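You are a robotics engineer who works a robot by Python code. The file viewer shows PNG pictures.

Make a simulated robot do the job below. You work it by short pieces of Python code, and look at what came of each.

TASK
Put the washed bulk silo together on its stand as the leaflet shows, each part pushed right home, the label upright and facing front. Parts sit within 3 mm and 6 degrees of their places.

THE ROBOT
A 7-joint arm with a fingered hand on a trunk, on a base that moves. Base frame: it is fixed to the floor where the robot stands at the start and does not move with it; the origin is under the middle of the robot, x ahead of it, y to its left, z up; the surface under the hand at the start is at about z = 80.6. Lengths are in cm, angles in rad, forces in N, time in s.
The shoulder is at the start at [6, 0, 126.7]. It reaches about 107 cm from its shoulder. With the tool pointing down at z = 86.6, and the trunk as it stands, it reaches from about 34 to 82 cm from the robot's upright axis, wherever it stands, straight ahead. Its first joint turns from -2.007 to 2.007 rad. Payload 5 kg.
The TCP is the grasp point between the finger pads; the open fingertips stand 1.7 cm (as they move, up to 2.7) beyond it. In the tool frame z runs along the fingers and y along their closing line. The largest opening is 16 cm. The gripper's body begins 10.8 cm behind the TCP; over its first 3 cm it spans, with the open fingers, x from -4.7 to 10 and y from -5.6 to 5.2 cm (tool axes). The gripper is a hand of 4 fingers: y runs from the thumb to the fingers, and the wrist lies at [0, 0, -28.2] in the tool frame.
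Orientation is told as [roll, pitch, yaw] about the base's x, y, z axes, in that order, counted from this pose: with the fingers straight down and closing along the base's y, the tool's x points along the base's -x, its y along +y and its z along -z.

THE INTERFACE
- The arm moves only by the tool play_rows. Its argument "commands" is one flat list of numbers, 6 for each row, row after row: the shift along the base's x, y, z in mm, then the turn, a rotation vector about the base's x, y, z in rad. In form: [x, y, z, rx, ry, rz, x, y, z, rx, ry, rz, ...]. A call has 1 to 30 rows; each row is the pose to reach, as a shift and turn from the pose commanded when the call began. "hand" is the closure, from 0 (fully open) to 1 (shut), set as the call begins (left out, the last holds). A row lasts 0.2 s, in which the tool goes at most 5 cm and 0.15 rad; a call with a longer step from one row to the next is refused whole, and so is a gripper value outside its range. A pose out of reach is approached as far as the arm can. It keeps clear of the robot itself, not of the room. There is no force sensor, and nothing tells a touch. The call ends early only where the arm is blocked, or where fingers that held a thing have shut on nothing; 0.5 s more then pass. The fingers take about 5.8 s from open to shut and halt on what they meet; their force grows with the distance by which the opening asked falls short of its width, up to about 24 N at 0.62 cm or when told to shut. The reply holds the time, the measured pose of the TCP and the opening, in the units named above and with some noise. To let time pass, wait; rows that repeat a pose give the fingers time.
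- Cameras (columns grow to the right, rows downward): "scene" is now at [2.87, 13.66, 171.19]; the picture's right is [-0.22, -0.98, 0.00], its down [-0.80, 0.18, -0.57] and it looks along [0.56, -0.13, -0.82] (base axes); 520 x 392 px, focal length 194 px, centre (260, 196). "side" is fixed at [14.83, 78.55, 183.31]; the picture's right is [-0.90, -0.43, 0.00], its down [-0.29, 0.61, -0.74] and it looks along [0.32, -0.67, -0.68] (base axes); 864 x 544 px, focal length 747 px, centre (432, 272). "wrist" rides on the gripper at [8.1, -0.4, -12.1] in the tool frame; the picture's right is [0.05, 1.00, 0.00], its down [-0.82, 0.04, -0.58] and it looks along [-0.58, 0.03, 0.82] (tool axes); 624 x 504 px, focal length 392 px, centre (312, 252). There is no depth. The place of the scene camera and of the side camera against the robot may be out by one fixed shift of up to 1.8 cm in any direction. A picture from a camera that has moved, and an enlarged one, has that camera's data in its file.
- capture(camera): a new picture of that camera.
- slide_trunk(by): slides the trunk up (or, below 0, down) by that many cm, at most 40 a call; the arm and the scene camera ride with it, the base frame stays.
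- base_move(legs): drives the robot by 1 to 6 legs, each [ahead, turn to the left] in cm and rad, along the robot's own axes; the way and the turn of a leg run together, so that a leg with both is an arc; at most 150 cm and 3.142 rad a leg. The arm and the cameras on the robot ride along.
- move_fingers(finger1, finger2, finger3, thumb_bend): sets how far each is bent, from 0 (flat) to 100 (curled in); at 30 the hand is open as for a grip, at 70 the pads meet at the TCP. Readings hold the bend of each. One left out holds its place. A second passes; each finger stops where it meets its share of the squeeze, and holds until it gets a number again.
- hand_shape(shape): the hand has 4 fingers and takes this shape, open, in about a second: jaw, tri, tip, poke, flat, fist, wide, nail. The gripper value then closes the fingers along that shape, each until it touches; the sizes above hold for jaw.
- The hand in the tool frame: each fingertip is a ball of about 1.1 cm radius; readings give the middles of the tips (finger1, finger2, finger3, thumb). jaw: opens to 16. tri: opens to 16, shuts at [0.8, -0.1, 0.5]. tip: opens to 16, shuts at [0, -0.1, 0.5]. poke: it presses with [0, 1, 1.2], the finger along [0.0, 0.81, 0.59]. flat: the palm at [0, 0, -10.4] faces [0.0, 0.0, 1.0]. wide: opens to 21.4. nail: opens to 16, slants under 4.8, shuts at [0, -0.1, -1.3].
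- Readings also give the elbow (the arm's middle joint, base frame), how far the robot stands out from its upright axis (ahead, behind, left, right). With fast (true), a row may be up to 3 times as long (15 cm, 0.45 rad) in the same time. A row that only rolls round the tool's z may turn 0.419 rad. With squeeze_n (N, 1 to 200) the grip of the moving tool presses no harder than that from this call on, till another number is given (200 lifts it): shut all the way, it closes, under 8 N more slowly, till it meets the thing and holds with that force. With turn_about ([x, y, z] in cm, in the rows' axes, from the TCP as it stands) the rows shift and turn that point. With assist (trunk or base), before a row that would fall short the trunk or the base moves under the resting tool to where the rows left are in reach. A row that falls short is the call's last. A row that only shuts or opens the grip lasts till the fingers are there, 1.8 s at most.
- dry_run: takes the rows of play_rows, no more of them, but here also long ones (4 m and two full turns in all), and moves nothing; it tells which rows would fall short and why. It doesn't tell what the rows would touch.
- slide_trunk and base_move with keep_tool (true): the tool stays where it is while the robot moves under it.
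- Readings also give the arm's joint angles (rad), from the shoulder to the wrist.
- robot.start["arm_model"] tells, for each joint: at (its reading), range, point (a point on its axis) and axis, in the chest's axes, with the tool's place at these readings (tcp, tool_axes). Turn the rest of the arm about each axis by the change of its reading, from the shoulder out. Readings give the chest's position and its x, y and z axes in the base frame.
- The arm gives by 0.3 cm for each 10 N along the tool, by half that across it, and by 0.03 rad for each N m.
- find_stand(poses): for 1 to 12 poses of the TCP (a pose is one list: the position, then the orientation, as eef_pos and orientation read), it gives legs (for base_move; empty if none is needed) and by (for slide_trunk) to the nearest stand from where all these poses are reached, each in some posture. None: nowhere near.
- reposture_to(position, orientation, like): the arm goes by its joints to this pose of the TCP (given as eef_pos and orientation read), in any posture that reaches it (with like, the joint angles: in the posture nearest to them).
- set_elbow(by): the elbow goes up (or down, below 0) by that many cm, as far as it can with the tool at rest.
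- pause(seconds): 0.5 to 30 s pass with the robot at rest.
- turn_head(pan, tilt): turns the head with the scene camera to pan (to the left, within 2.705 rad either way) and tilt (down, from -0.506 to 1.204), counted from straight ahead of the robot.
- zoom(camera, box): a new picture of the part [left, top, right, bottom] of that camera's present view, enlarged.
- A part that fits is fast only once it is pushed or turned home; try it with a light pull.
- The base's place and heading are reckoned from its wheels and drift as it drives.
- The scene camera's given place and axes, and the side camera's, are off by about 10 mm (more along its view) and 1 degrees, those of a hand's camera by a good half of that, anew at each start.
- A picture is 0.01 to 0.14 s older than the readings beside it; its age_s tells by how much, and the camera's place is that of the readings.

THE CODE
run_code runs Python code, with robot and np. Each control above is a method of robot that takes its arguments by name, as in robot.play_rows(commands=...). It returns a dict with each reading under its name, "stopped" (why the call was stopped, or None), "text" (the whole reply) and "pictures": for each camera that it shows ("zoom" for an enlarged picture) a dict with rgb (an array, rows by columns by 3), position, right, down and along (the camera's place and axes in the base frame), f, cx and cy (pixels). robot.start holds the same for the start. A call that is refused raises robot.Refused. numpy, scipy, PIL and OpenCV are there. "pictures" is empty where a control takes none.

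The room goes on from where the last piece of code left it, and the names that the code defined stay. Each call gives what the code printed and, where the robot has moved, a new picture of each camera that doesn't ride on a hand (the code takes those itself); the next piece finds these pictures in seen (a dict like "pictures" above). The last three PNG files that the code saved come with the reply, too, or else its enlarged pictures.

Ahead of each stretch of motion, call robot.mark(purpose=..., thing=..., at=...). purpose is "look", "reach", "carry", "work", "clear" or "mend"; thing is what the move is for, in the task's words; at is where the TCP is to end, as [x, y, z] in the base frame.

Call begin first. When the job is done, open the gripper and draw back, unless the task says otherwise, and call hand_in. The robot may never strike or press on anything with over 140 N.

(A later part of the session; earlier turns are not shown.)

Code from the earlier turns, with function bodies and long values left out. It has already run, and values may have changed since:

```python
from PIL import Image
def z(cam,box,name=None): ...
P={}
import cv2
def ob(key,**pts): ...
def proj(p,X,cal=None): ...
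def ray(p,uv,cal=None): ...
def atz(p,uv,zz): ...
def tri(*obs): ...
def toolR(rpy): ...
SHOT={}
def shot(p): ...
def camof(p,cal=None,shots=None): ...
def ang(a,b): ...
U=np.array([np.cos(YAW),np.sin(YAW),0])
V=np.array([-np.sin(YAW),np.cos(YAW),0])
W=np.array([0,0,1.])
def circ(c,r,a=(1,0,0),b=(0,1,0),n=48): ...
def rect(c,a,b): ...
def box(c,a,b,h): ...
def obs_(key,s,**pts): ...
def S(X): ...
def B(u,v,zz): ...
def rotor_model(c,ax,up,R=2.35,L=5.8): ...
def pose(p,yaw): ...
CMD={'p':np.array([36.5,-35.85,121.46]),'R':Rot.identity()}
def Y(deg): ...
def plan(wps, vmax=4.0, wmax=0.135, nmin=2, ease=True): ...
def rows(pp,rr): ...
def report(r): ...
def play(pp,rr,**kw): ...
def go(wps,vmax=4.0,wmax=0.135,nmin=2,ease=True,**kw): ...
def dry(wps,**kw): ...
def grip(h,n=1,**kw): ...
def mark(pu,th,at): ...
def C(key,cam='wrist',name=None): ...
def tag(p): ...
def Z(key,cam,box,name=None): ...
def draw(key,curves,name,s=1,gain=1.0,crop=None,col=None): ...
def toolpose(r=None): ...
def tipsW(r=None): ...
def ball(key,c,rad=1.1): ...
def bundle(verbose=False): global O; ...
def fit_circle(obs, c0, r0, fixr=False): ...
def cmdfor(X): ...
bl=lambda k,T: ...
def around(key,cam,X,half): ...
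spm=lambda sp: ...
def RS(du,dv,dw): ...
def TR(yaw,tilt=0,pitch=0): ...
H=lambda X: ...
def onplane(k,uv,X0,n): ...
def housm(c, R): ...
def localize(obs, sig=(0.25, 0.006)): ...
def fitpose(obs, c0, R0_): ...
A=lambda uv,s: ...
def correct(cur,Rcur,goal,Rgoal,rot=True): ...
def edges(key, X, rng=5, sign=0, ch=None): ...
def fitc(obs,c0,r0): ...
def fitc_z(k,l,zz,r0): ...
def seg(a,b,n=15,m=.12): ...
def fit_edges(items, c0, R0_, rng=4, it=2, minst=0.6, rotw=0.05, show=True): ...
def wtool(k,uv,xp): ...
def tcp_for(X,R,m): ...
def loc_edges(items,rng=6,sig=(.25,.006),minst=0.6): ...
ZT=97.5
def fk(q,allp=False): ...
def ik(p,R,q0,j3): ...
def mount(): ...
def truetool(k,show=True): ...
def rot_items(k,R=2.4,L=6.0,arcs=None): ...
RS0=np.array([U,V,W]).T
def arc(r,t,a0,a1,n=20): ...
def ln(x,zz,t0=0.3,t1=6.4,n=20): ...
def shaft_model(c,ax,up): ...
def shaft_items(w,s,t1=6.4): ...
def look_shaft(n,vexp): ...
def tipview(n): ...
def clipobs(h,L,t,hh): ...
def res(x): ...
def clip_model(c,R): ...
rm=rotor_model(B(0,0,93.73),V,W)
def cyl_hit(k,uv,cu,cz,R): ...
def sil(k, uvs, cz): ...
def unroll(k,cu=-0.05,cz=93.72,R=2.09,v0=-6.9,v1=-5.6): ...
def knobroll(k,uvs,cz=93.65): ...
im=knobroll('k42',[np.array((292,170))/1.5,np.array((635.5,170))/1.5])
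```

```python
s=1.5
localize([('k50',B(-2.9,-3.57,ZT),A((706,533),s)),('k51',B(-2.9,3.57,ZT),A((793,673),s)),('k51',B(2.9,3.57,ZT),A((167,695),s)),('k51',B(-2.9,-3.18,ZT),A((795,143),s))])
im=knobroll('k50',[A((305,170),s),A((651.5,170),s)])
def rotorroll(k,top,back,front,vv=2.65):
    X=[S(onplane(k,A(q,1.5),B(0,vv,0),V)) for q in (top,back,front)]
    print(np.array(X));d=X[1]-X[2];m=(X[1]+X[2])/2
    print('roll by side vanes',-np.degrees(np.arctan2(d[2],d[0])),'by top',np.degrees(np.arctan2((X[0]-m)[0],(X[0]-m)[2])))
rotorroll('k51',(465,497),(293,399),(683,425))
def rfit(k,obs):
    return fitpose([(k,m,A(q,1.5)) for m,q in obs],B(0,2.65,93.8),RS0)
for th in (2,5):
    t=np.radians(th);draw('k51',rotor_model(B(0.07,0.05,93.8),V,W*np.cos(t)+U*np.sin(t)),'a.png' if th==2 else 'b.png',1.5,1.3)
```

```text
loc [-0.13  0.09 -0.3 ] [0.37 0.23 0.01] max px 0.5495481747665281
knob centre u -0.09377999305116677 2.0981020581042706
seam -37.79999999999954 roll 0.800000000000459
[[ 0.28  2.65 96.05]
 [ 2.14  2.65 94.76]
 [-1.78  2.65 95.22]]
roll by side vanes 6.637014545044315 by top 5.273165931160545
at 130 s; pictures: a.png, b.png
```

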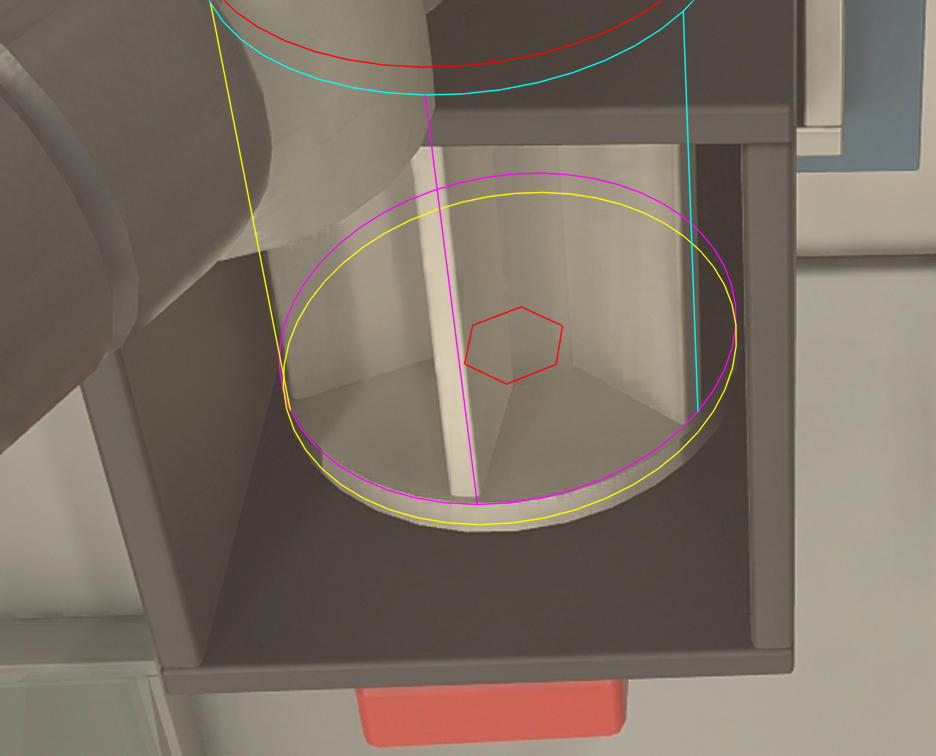

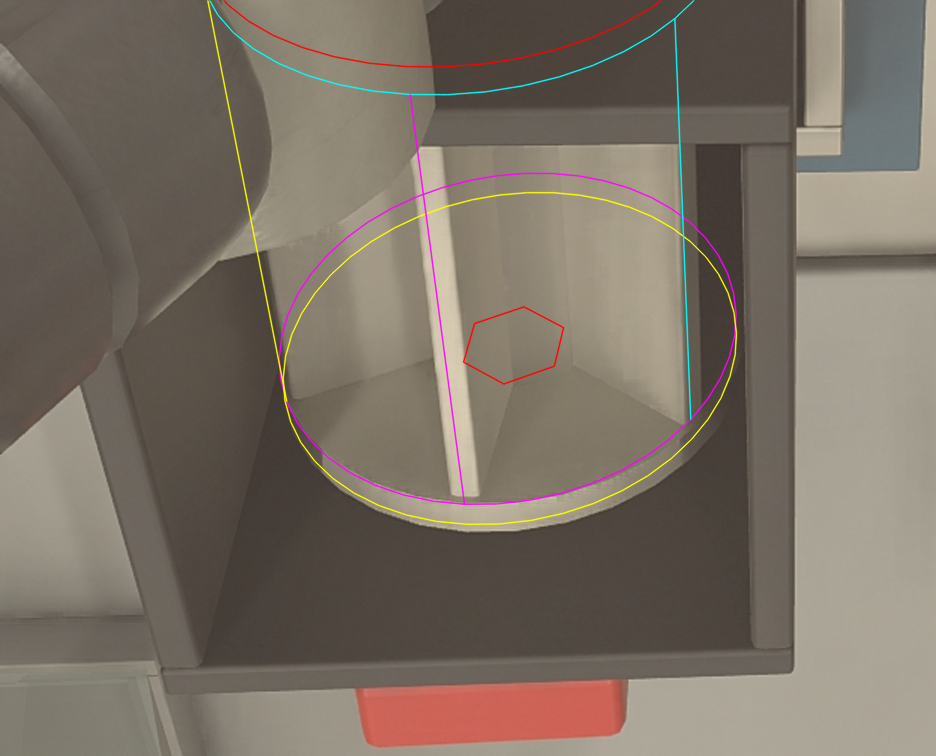

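```python
mark('mend','shaft knob',B(-4.52,-6.2,97.72))
r=go([(B(-4.52,-6.2,97.72),None)],vmax=0.1)
C('k52');around('k53','side',B(0,3,96),50)
around('k54','wrist',B(0,-4,95),130);around('k55','wrist',B(0,1,96),85)
print(S(tipsW()[1]),S(tipsW()[3]))
draw('k53',rm,'a.png',1,1.3);draw('k55',[],'b.png',1.5,1.3);draw('k54',[],'c.png',1.5,1.0)
```

```text
stop None | S [-4.26 -6.2  97.84] err(S) [ 0.26 -0.    0.12] rot err deg [-0.15 -0.38  0.21] open 13.61 t 130.5
   tips [[2.94, 10.91, -0.28], [0.03, 2.97, 0.68], [-3.02, 11.93, -0.98], [-0.06, -3.89, 0.5]] bend [14.0, 60.0, 5.0, 58.0] q [0.895, 0.764, 0.915, 2.098, -1.096, 0.935, -2.482] chest [-0.1, 0.03, 126.54]
[-7.27 -6.23 97.38] [-0.42 -6.16 97.06]
at 130 s; pictures: scene, side, a.png, b.png, c.png
```

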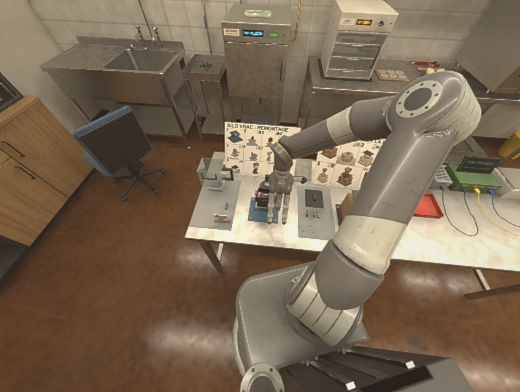

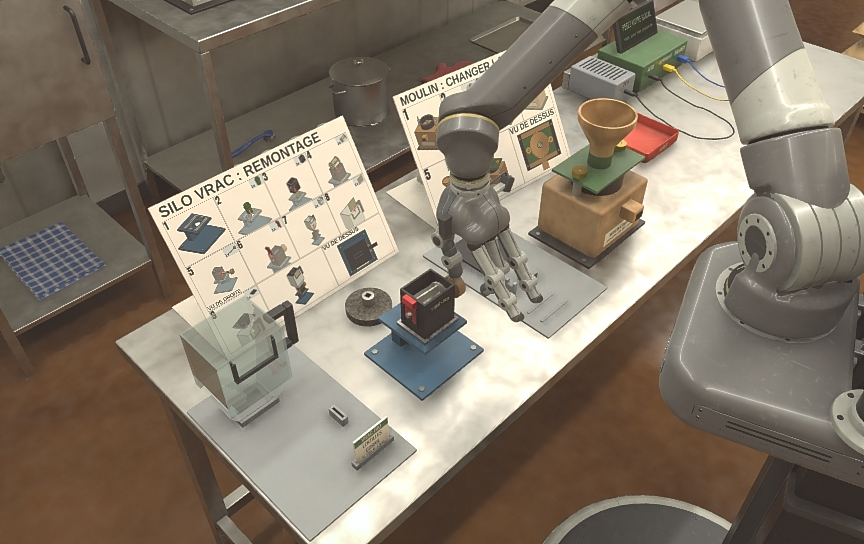

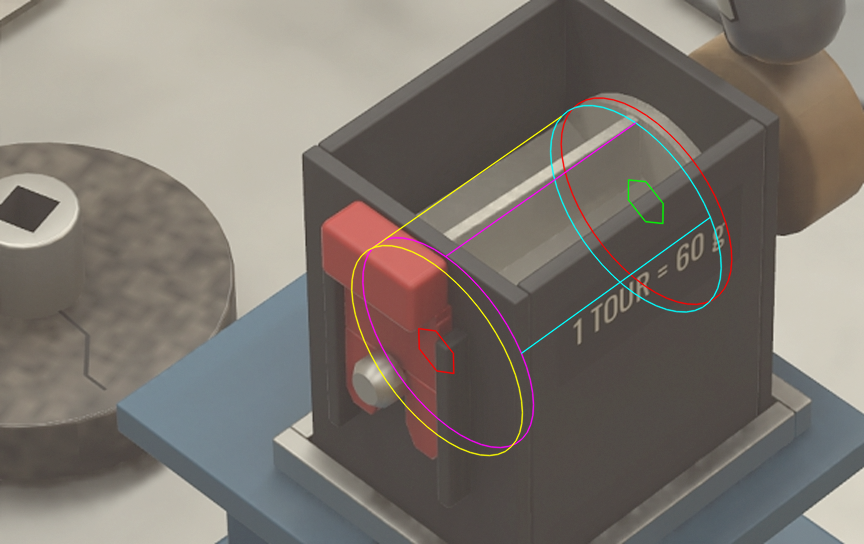

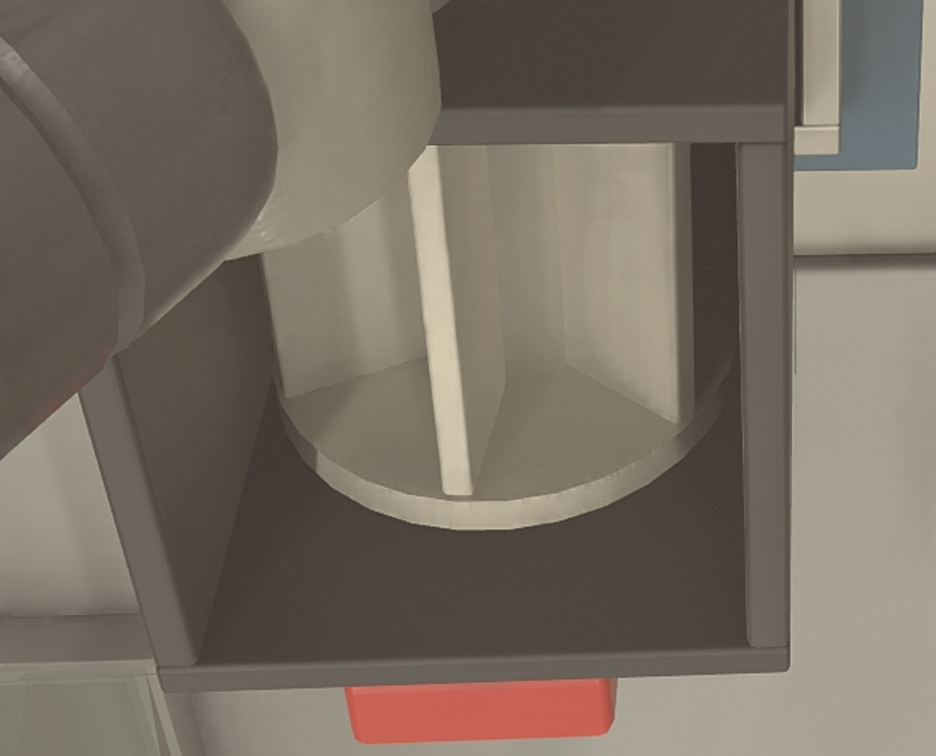

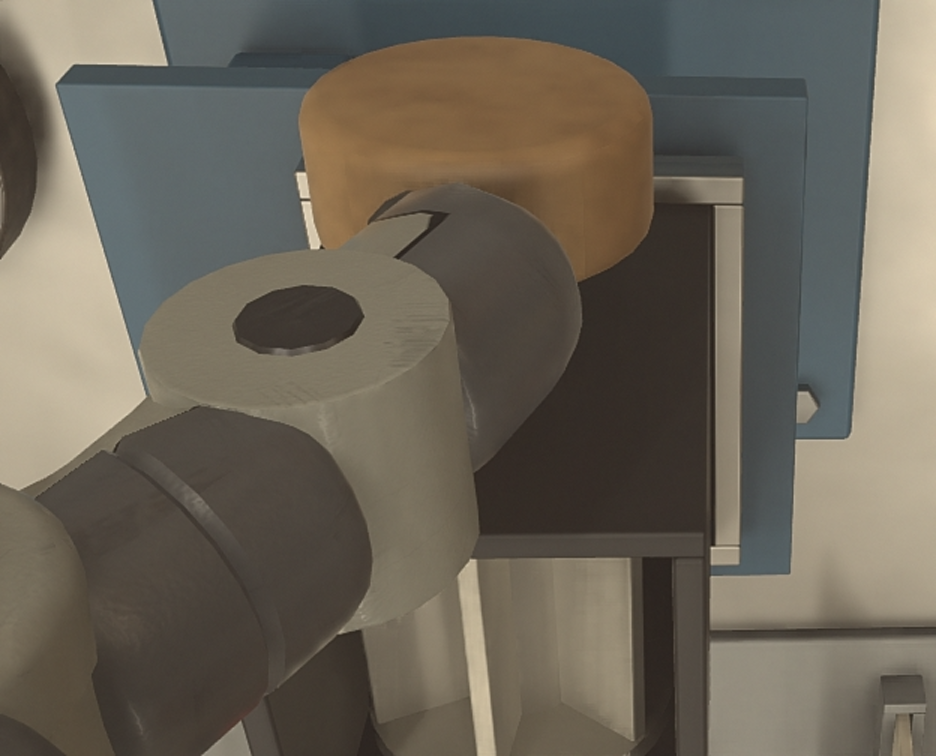

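```python
ks=['s_rot','s_rot2','w0r','w19a','w20a','w21a','w22a','w22b','s22b','w23a','s23','s21']
def sheet(ks,name,n=3,w=520,h=380,gain=1.3):
    ims=[]
    for k in ks:
        im=cv2.resize(draw(k,[],None,1,gain),(w,h),interpolation=cv2.INTER_AREA);cv2.putText(im,k,(5,20),0,.7,(255,0,0),2);ims.append(im)
    while len(ims)%n:ims.append(ims[0]*0)
    Image.fromarray(np.vstack([np.hstack(ims[i:i+n]) for i in range(0,len(ims),n)])).save(name)
sheet(ks,'a.png')
```

```text
at 130 s; pictures: a.png
```

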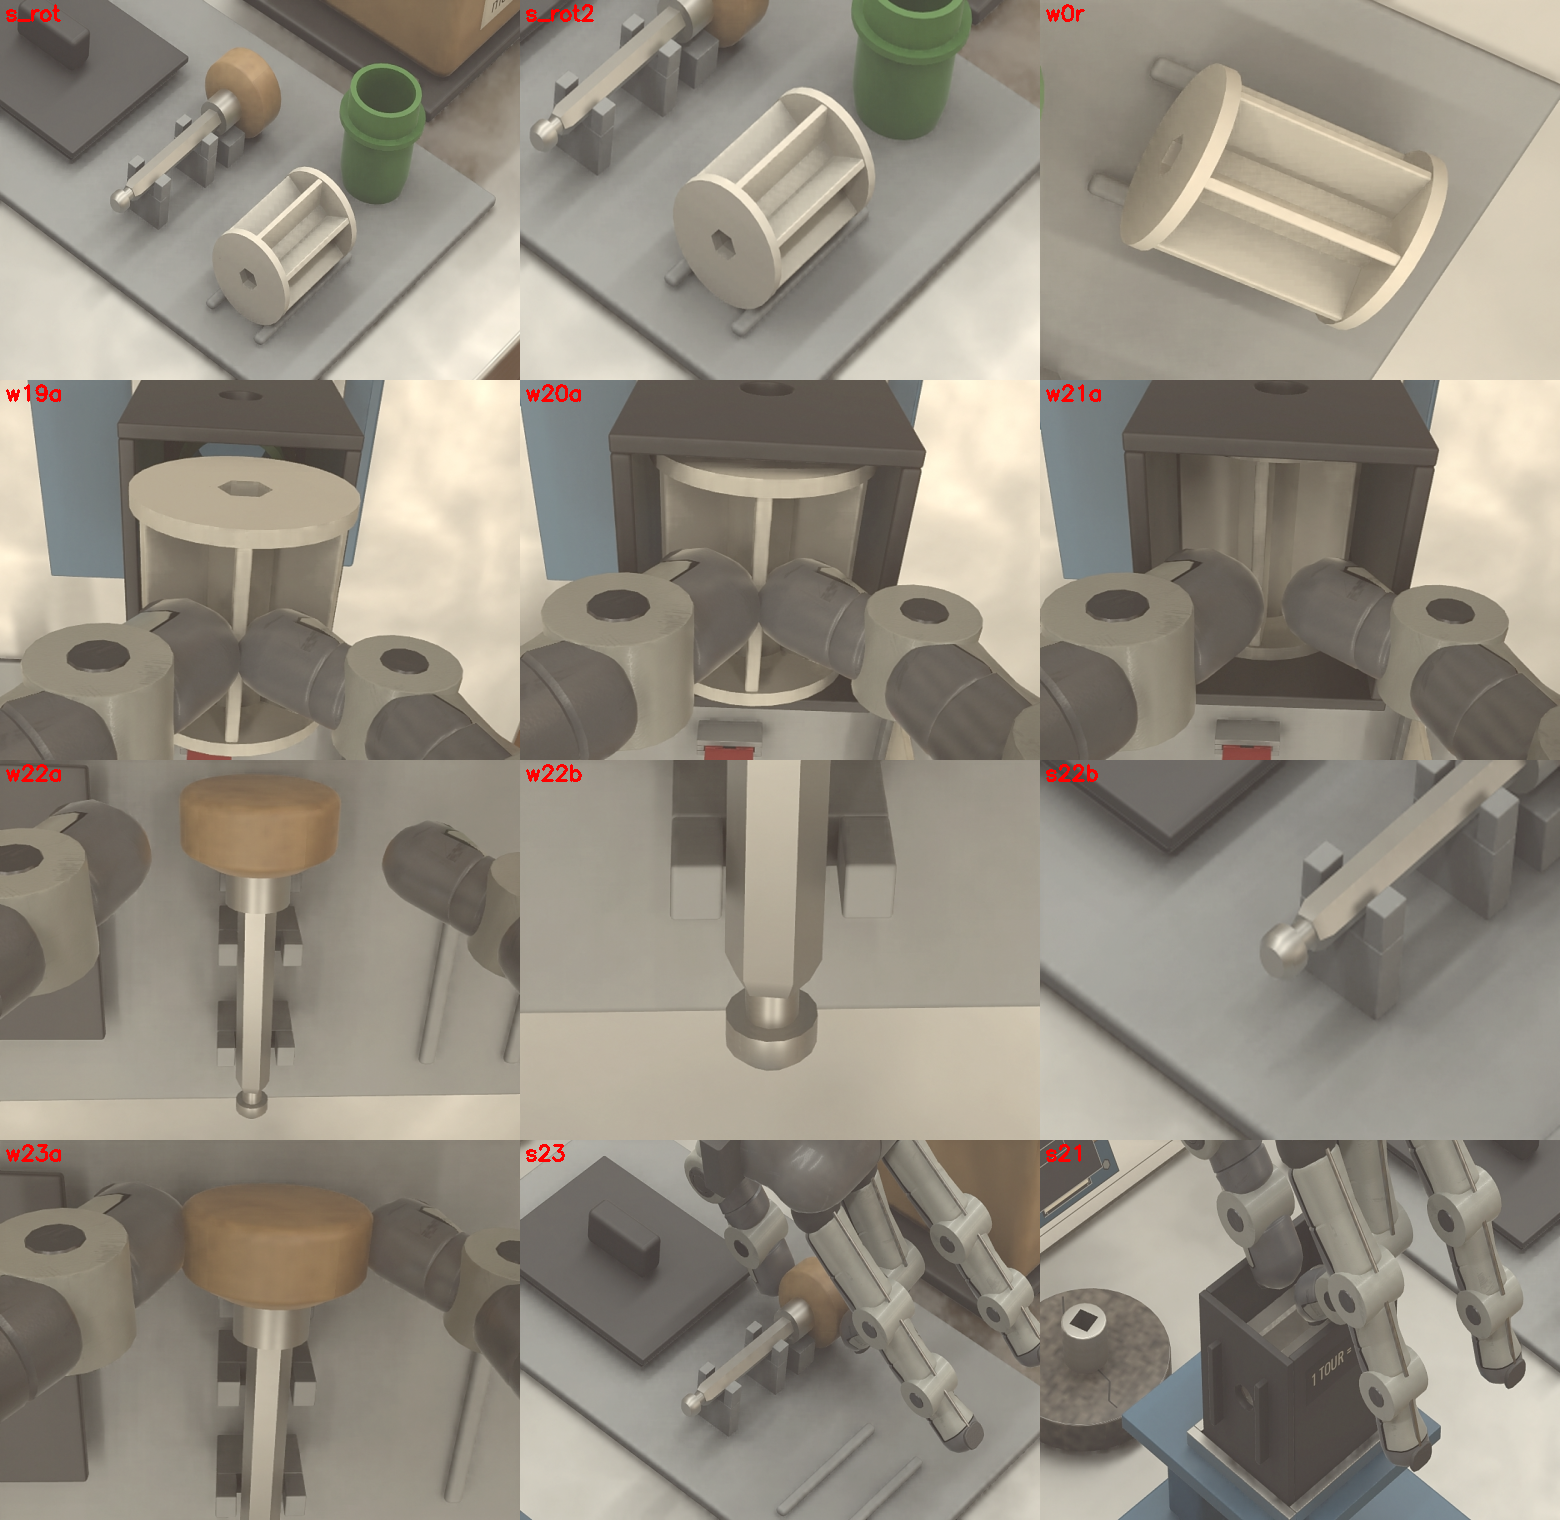

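```python
mark('mend','shaft knob',B(-5.0,-6.2,97.7))
r=go([(B(-5.0,-6.2,97.68),None)],vmax=0.2)
C('k56');around('k57','side',B(0,3,96),50)
around('k58','wrist',B(0,-4,95),130);around('k59','wrist',B(0,1,96),85)
print(S(tipsW()[1]),S(tipsW()[3]))
draw('k57',rm,'a.png',1,1.3);draw('k59',[],'b.png',1.5,1.3);draw('k58',[],'c.png',1.5,1.0)
```

```text
stop None | S [-4.87 -6.12 97.65] err(S) [ 0.13  0.08 -0.03] rot err deg [-0.2  -0.27  0.15] open 13.46 t 131.8
   tips [[2.94, 10.91, -0.28], [0.03, 2.97, 0.68], [-3.02, 11.93, -0.98], [0.01, -3.7, 0.43]] bend [14.0, 60.0, 5.0, 59.0] q [0.897, 0.759, 0.916, 2.114, -1.094, 0.929, -2.473] chest [-0.11, 0.05, 126.53]
[-7.89 -6.14 97.19] [-1.22 -6.14 96.94]
at 132 s; pictures: scene, side, a.png, b.png, c.png
```

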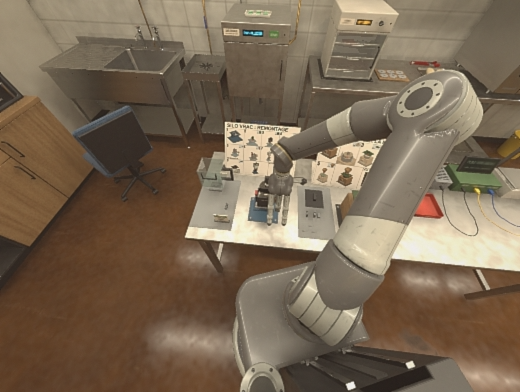

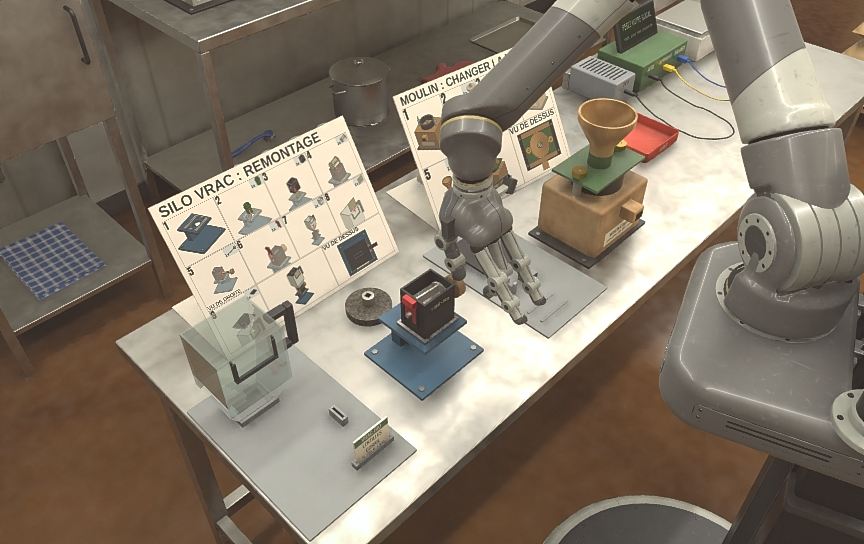

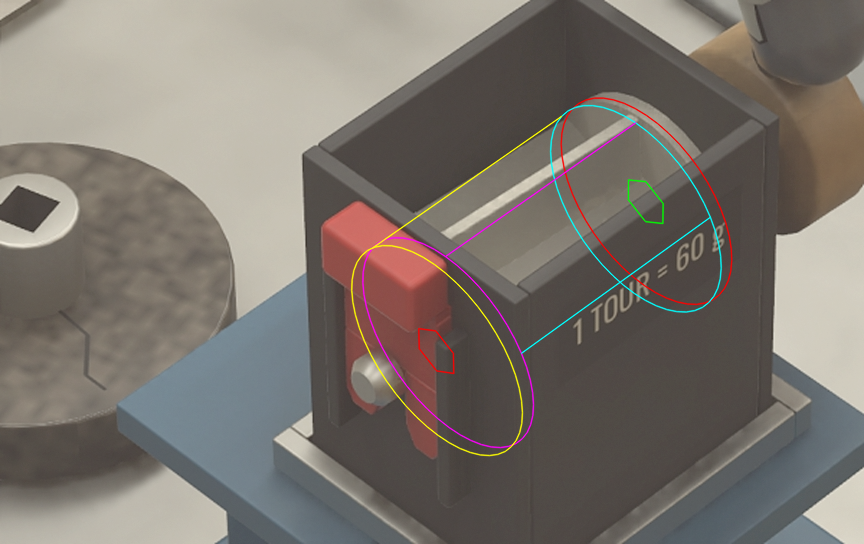

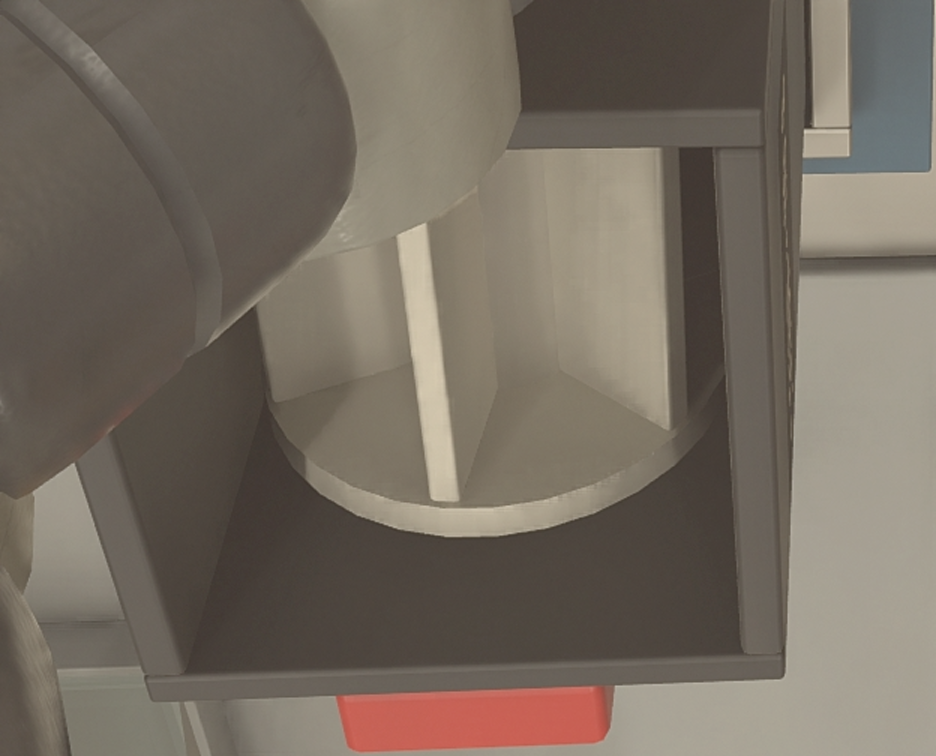

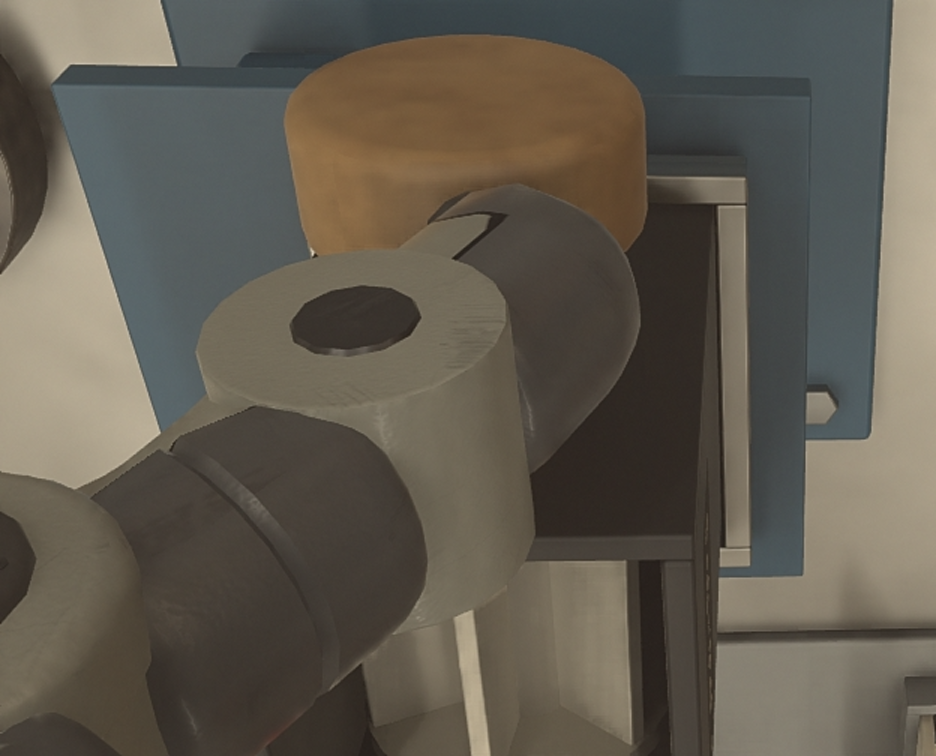

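```python
s=1.5
localize([('k58',B(-2.9,-3.57,ZT),A((693,534),s)),('k59',B(-2.9,3.57,ZT),A((782,679),s)),('k59',B(2.9,3.57,ZT),A((150,703),s)),('k59',B(-2.9,-3.18,ZT),A((764,147),s))])
cu,Rk=sil('k58',[A((293,170),s),A((646.5,170),s)],93.66);print(cu,Rk)
ims=[]
for k,c_,z_ in [('k35',-.075,93.72),('k50',-.094,93.65),('k58',cu,93.66)]:
    im=unroll(k,c_,z_,2.09,-7.1,-5.9);m=im>0
    ims.append(np.clip(128+(im-cv2.GaussianBlur(im,(0,0),10))*18,0,255))
Image.fromarray(cv2.resize(np.vstack(ims).astype(np.uint8),None,fx=1.6,fy=2)).save('a.png')
rotorroll('k59',(445,501),(275,401),(669,430))
# end-face texture
def face(k,c_,z_,vv=-7.2):
    th=np.radians(np.arange(0,360,0.5));rs=np.linspace(0.5,1.75,30)
    X=np.array([B(c_+r*np.sin(t),vv,z_+r*np.cos(t)) for r in rs for t in th]);uv=proj(k,X).reshape(30,-1,2).astype(np.float32)-.5
    g=P[k]['rgb'].astype(np.float32).mean(2);g=cv2.GaussianBlur(g,(0,0),1.2)-cv2.GaussianBlur(g,(0,0),5)
    return cv2.remap(g,uv[...,0],uv[...,1],cv2.INTER_LINEAR)
a_,b_=face('k50',-.094,93.65),face('k58',cu,93.66)
cc=[np.corrcoef(np.roll(a_,i,1).ravel(),b_.ravel())[0,1] for i in range(-60,61)];print('face shift deg',(np.argmax(cc)-60)*.5,max(cc))
t=np.radians(4.5);draw('k59',rotor_model(B(0.09,0.05,93.8),V,W*np.cos(t)+U*np.sin(t)),'b.png',1.5,1.3)
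```

```text
loc [-0.01  0.08 -0.27] [ 0.49  0.2  -0.15] max px 0.5672385668401603
-0.14274445684199188 2.100559047385712
[[ 0.36  2.65 96.03]
 [ 2.23  2.65 94.71]
 [-1.72  2.65 95.22]]
roll by side vanes 7.352703978558713 by top 5.475918574027346
face shift deg -2.0 0.8241784852612989
at 132 s; pictures: a.png, b.png
```

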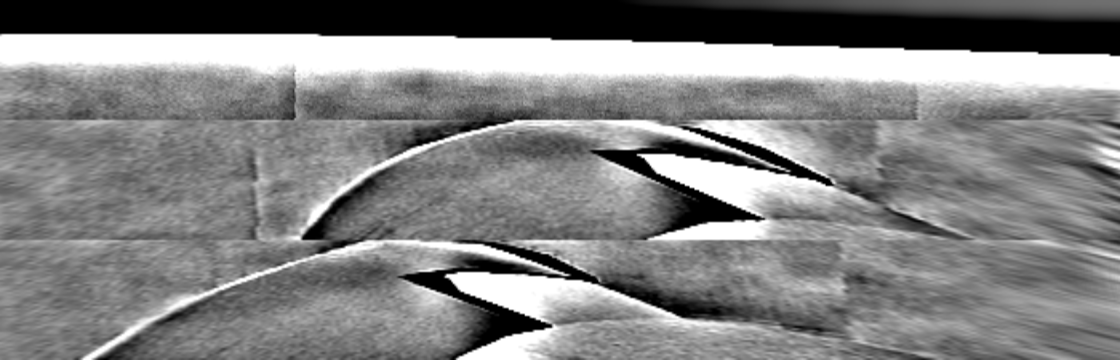

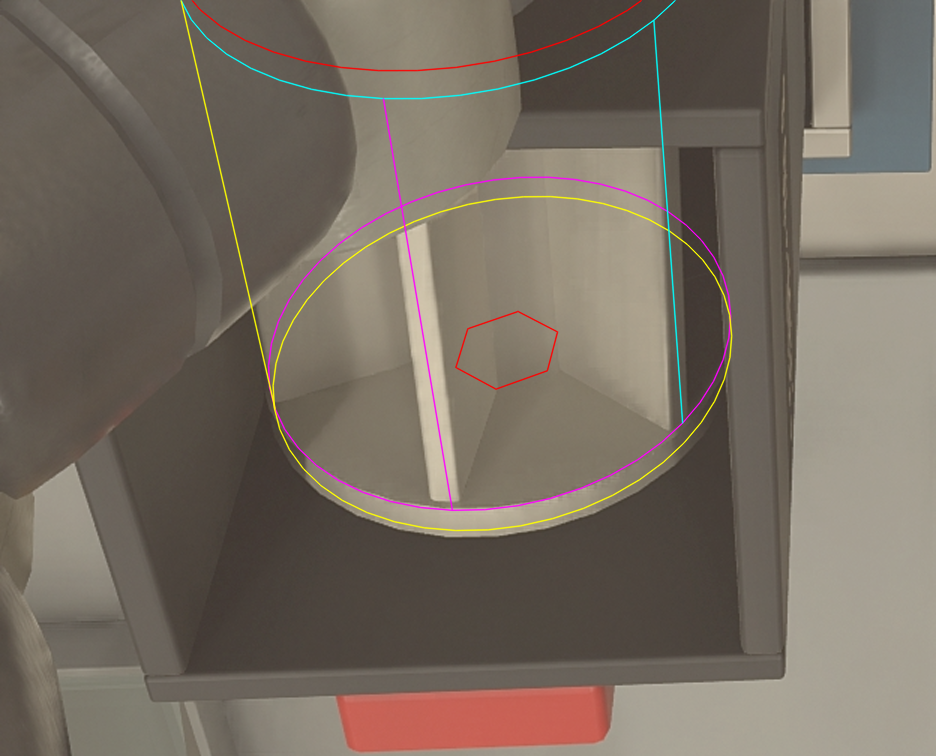

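```python
mark('mend','shaft knob',B(-0.15,-6.2,94.15))
r=go([(B(-4.4,-6.2,98.4),None),(B(-2.0,-6.2,98.3),None),(B(-0.3,-6.2,96.8),None),(B(-0.15,-6.2,94.15),None)],vmax=1.3,hand=0.66,squeeze_n=6)
C('k60',name='a.png');around('k61','side',B(0,0,96),60);draw('k61',rm,'b.png',1,1.3)
print(S(tipsW()[1]),S(tipsW()[3]))
```

```text
stop None | S [-0.03 -6.22 94.04] err(S) [ 0.12 -0.02 -0.11] rot err deg [-0.15  0.02  0.21] open 5.38 t 133.9
   tips [[2.97, 11.4, -0.58], [-0.07, 3.83, 0.68], [-2.97, 12.35, -1.48], [-0.02, -3.98, 0.36]] bend [9.0, 56.0, 2.0, 56.0] q [0.812, 0.885, 0.826, 1.951, -1.136, 0.953, -2.524] chest [-0.08, 0.04, 126.54]
[-3.9  -6.14 93.67] [ 3.91 -6.22 93.36]
at 134 s; pictures: scene, side, a.png, b.png
```

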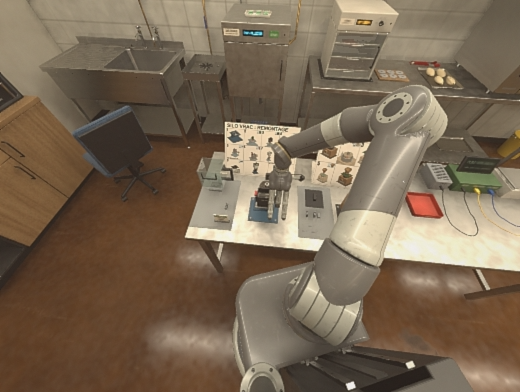

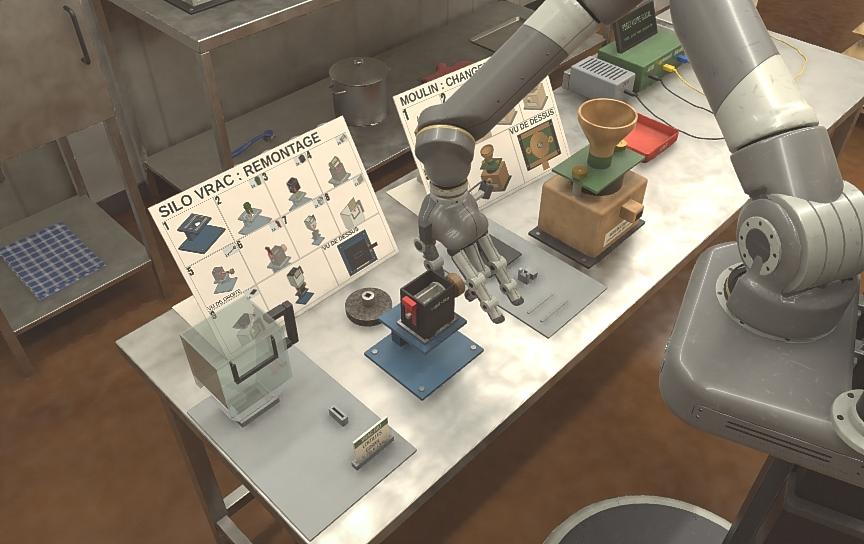

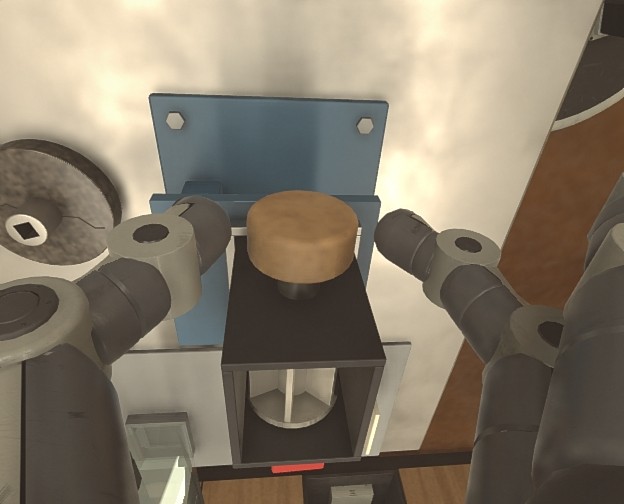

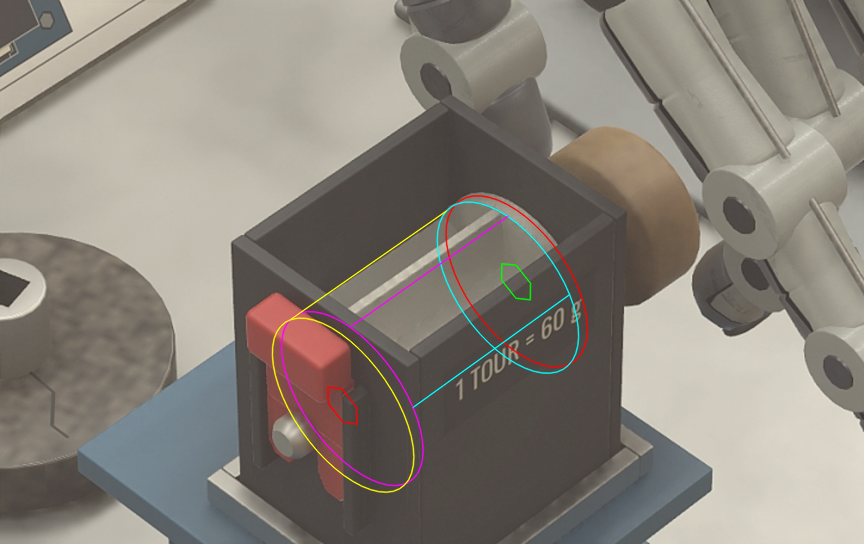

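```python
mark('mend','shaft knob',CMD['p'])
r=grip(0.79,3)
KC=B(-0.2,-6.2,93.62)
def turnk(deg,dp=(0,0,0),**kw):
    global KC
    D=RS(0,deg,0);d=dp[0]*U+dp[1]*V+dp[2]*W;p=KC+D.apply(CMD['p']-KC)+d;KC=KC+d
    return go([(p,D*CMD['R'])],wmax=0.05,**kw)
r=turnk(-7,(0.05,0,0.06))
C('k62',name='a.png');around('k63','side',B(0,3,96),50);draw('k63',rm,'b.png',1,1.3)
around('k64','wrist',B(0,1,96.5),100);around('k65','wrist',B(0,-6.3,94),80);draw('k64',[],'c.png',1.5,1.3)
print(S(tipsW()[1]),S(tipsW()[3]))
```

```text
stop None | S [-0.02 -6.22 94.04] err(S) [ 0.13 -0.02 -0.11] rot err deg [-0.15  0.02  0.21] open 3.72 t 135.6
   tips [[2.98, 10.38, 0.11], [0.01, 2.93, 0.55], [-3.01, 10.44, 0.0], [0.04, -3.05, 0.43]] bend [19.0, 61.0, 20.0, 61.0] q [0.812, 0.885, 0.824, 1.951, -1.136, 0.953, -2.524] chest [-0.09, 0.05, 126.54]
stop None | S [-0.06 -6.31 94.13] err(S) [ 0.1  -0.11 -0.08] rot err deg [ 0.15 -0.03  0.17] open 3.72 t 137.3
   tips [[2.97, 9.55, 0.45], [0.01, 2.93, 0.55], [-3.04, 9.36, 0.45], [0.04, -3.05, 0.43]] bend [27.0, 61.0, 27.0, 61.0] q [0.81, 0.813, 0.799, 2.065, -1.218, 0.775, -2.325] chest [-0.08, 0.05, 126.54]
[-2.97 -6.31 93.45] [ 3.   -6.36 93.83]
at 137 s; pictures: scene, side, a.png, b.png, c.png
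```

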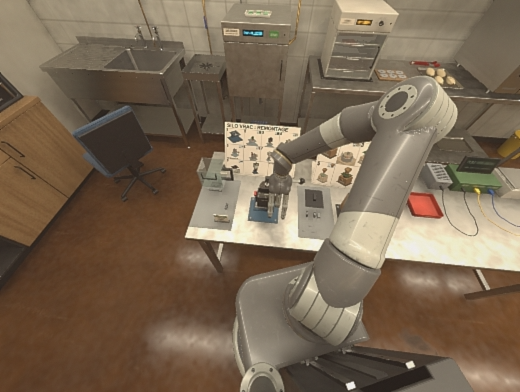

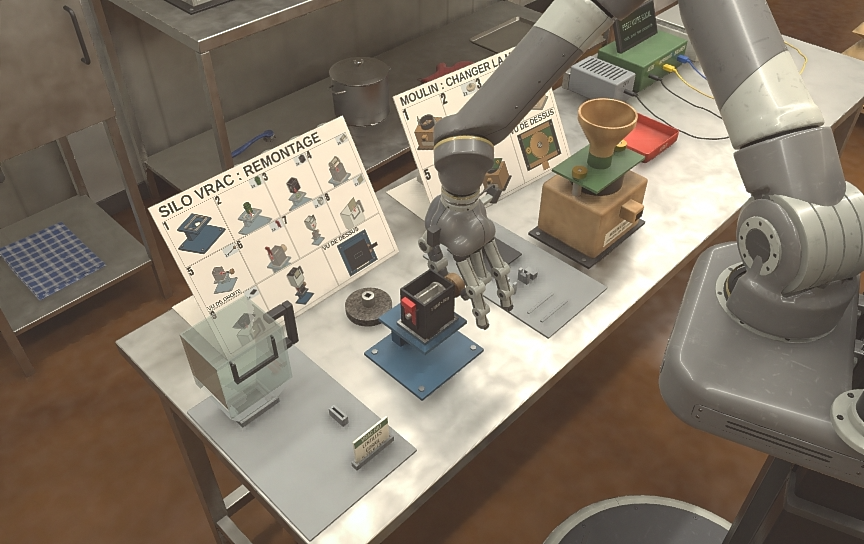

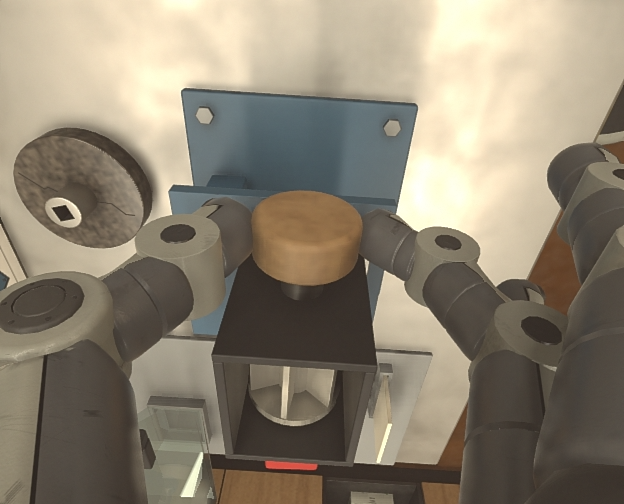

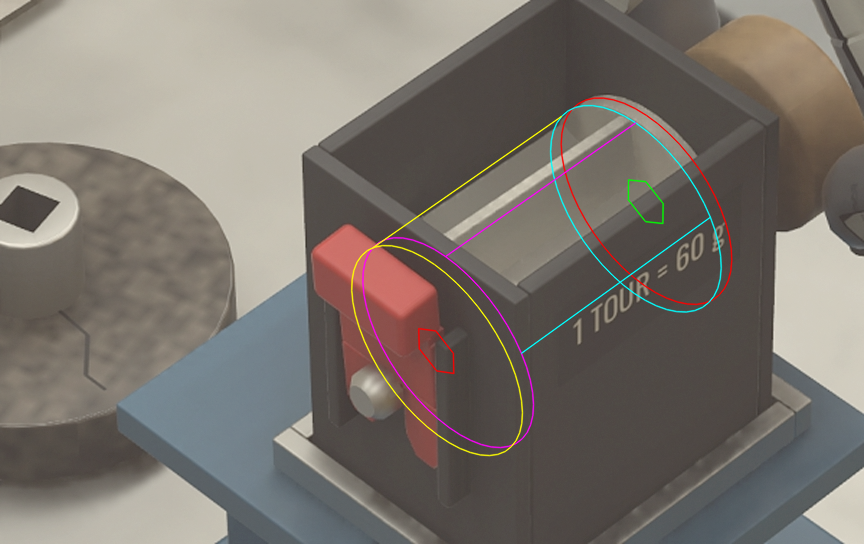

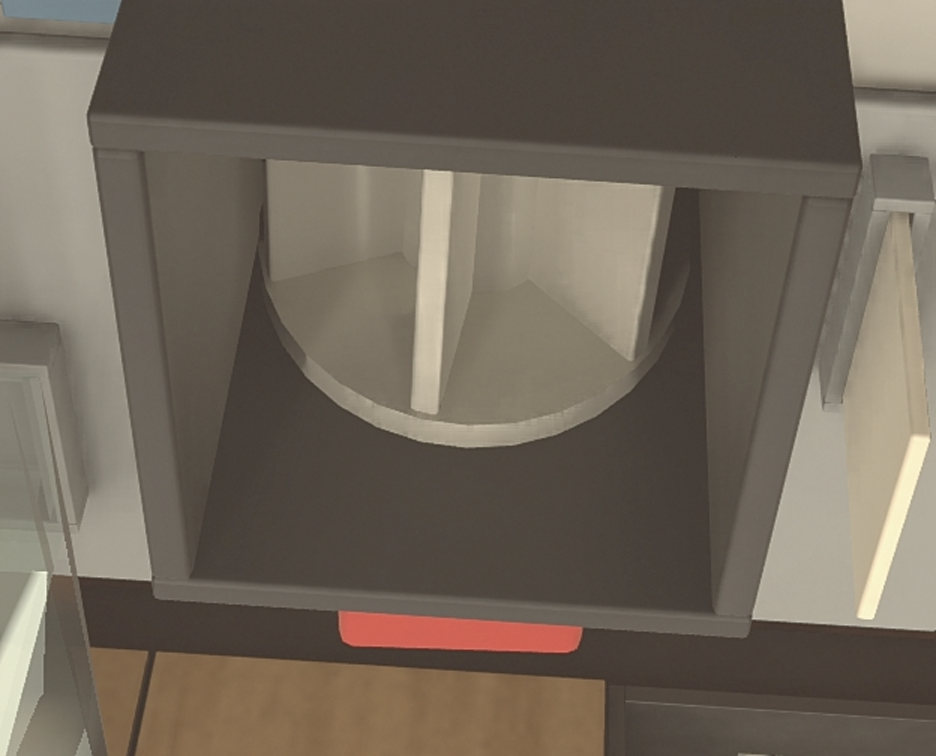

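```python
s=1.5
localize([('k64',B(2.9,-3.57,ZT),A((86,114),s)),('k64',B(-2.9,-3.57,ZT),A((862,168),s)),('k64',B(-2.9,3.57,ZT),A((748,639),s)),('k64',B(2.9,3.57,ZT),A((154,599),s))])
truetool('k62')
rotorroll('k64',(424,413),(270,281),(632,362))
draw('k65',[],'a.png',1.5,1.0)
t=np.radians(5);draw('k64',rotor_model(B(0.05,0.05,93.73),V,W*np.cos(t)+U*np.sin(t)),'b.png',1.5,1.3)
im=unroll('k65',0,93.8,2.09,-7.1,-5.6);Image.fromarray(cv2.resize(np.clip(128+(im-cv2.GaussianBlur(im,(0,0),10))*18,0,255).astype(np.uint8),None,fx=1.6,fy=2)).save('c.png')
```

```text
loc [ 0.03  0.02 -0.18] [ 0.15 -0.06 -0.19] max px 0.32736329428148286
true tool [-0.   -6.45 94.22] minus cmd [ 0.16 -0.25  0.01] rot [-0.05 -0.2   0.25]
[[ 0.43  2.65 95.93]
 [ 2.23  2.65 94.53]
 [-1.68  2.65 95.2 ]]
roll by side vanes 9.723437124531259 by top 8.35117320826689
at 137 s; pictures: a.png, b.png, c.png
```

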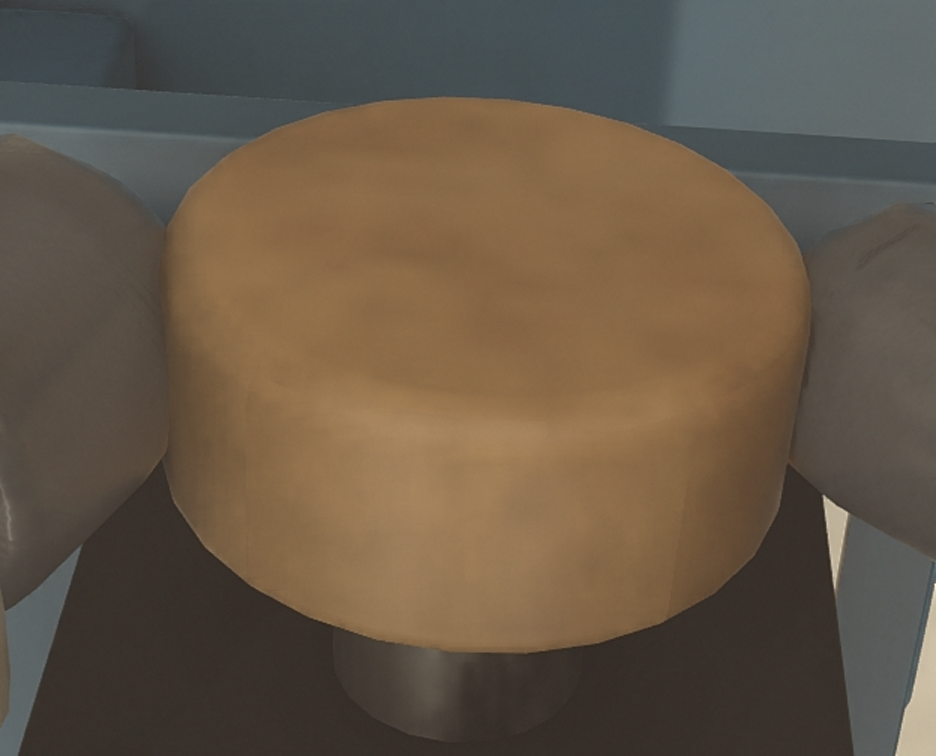

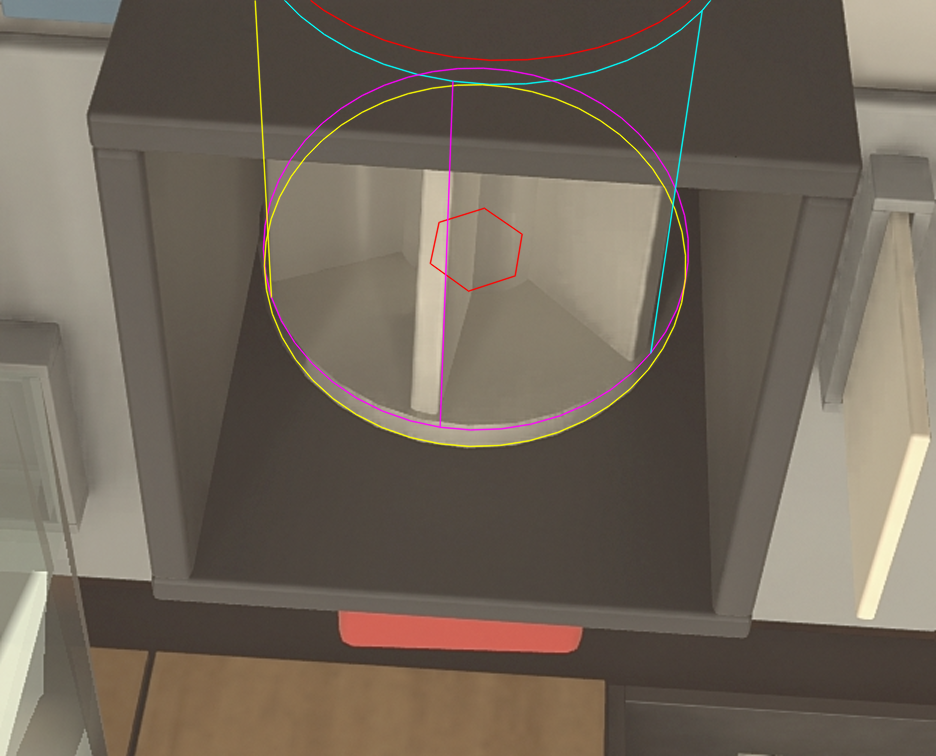

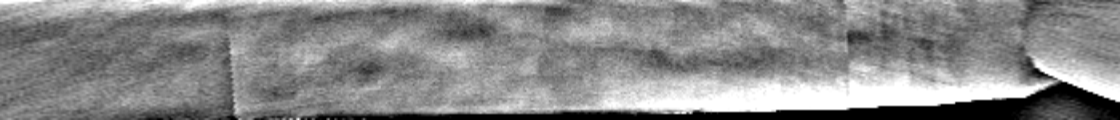

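```python
mark('mend','shaft knob',CMD['p'])
r=turnk(-8)
C('k66');around('k67','side',B(0,3,96),50);draw('k67',rm,'b.png',1,1.3)
around('k68','wrist',B(0,1,96.5),100);around('k69','wrist',B(0,-6.3,94),80);draw('k68',[],'a.png',1.5,1.3)
print(S(tipsW()[1]),S(tipsW()[3]),S(tipsW()[2]))
SHOT[P['k66']['shot']]=SHOT[P['k62']['shot']].copy()
im=unroll('k69',0,93.8,2.09,-7.1,-5.6);Image.fromarray(cv2.resize(np.clip(128+(im-cv2.GaussianBlur(im,(0,0),10))*18,0,255).astype(np.uint8),None,fx=1.6,fy=2)).save('c.png')
```

```text
stop None | S [-0.09 -6.32 94.1 ] err(S) [ 0.15 -0.12 -0.1 ] rot err deg [-0.02 -0.11  0.23] open 3.75 t 138.5
   tips [[2.97, 9.55, 0.45], [0.01, 2.93, 0.55], [-3.04, 9.36, 0.45], [0.04, -3.05, 0.43]] bend [27.0, 61.0, 27.0, 61.0] q [0.761, 0.735, 0.728, 2.18, -1.422, 0.588, -1.997] chest [0.02, -0.05, 126.91]
[-2.87 -6.32 93.02] [ 2.99 -6.37 94.24] [-9.2  -3.25 91.94]
at 139 s; pictures: scene, side, b.png, a.png, c.png
```

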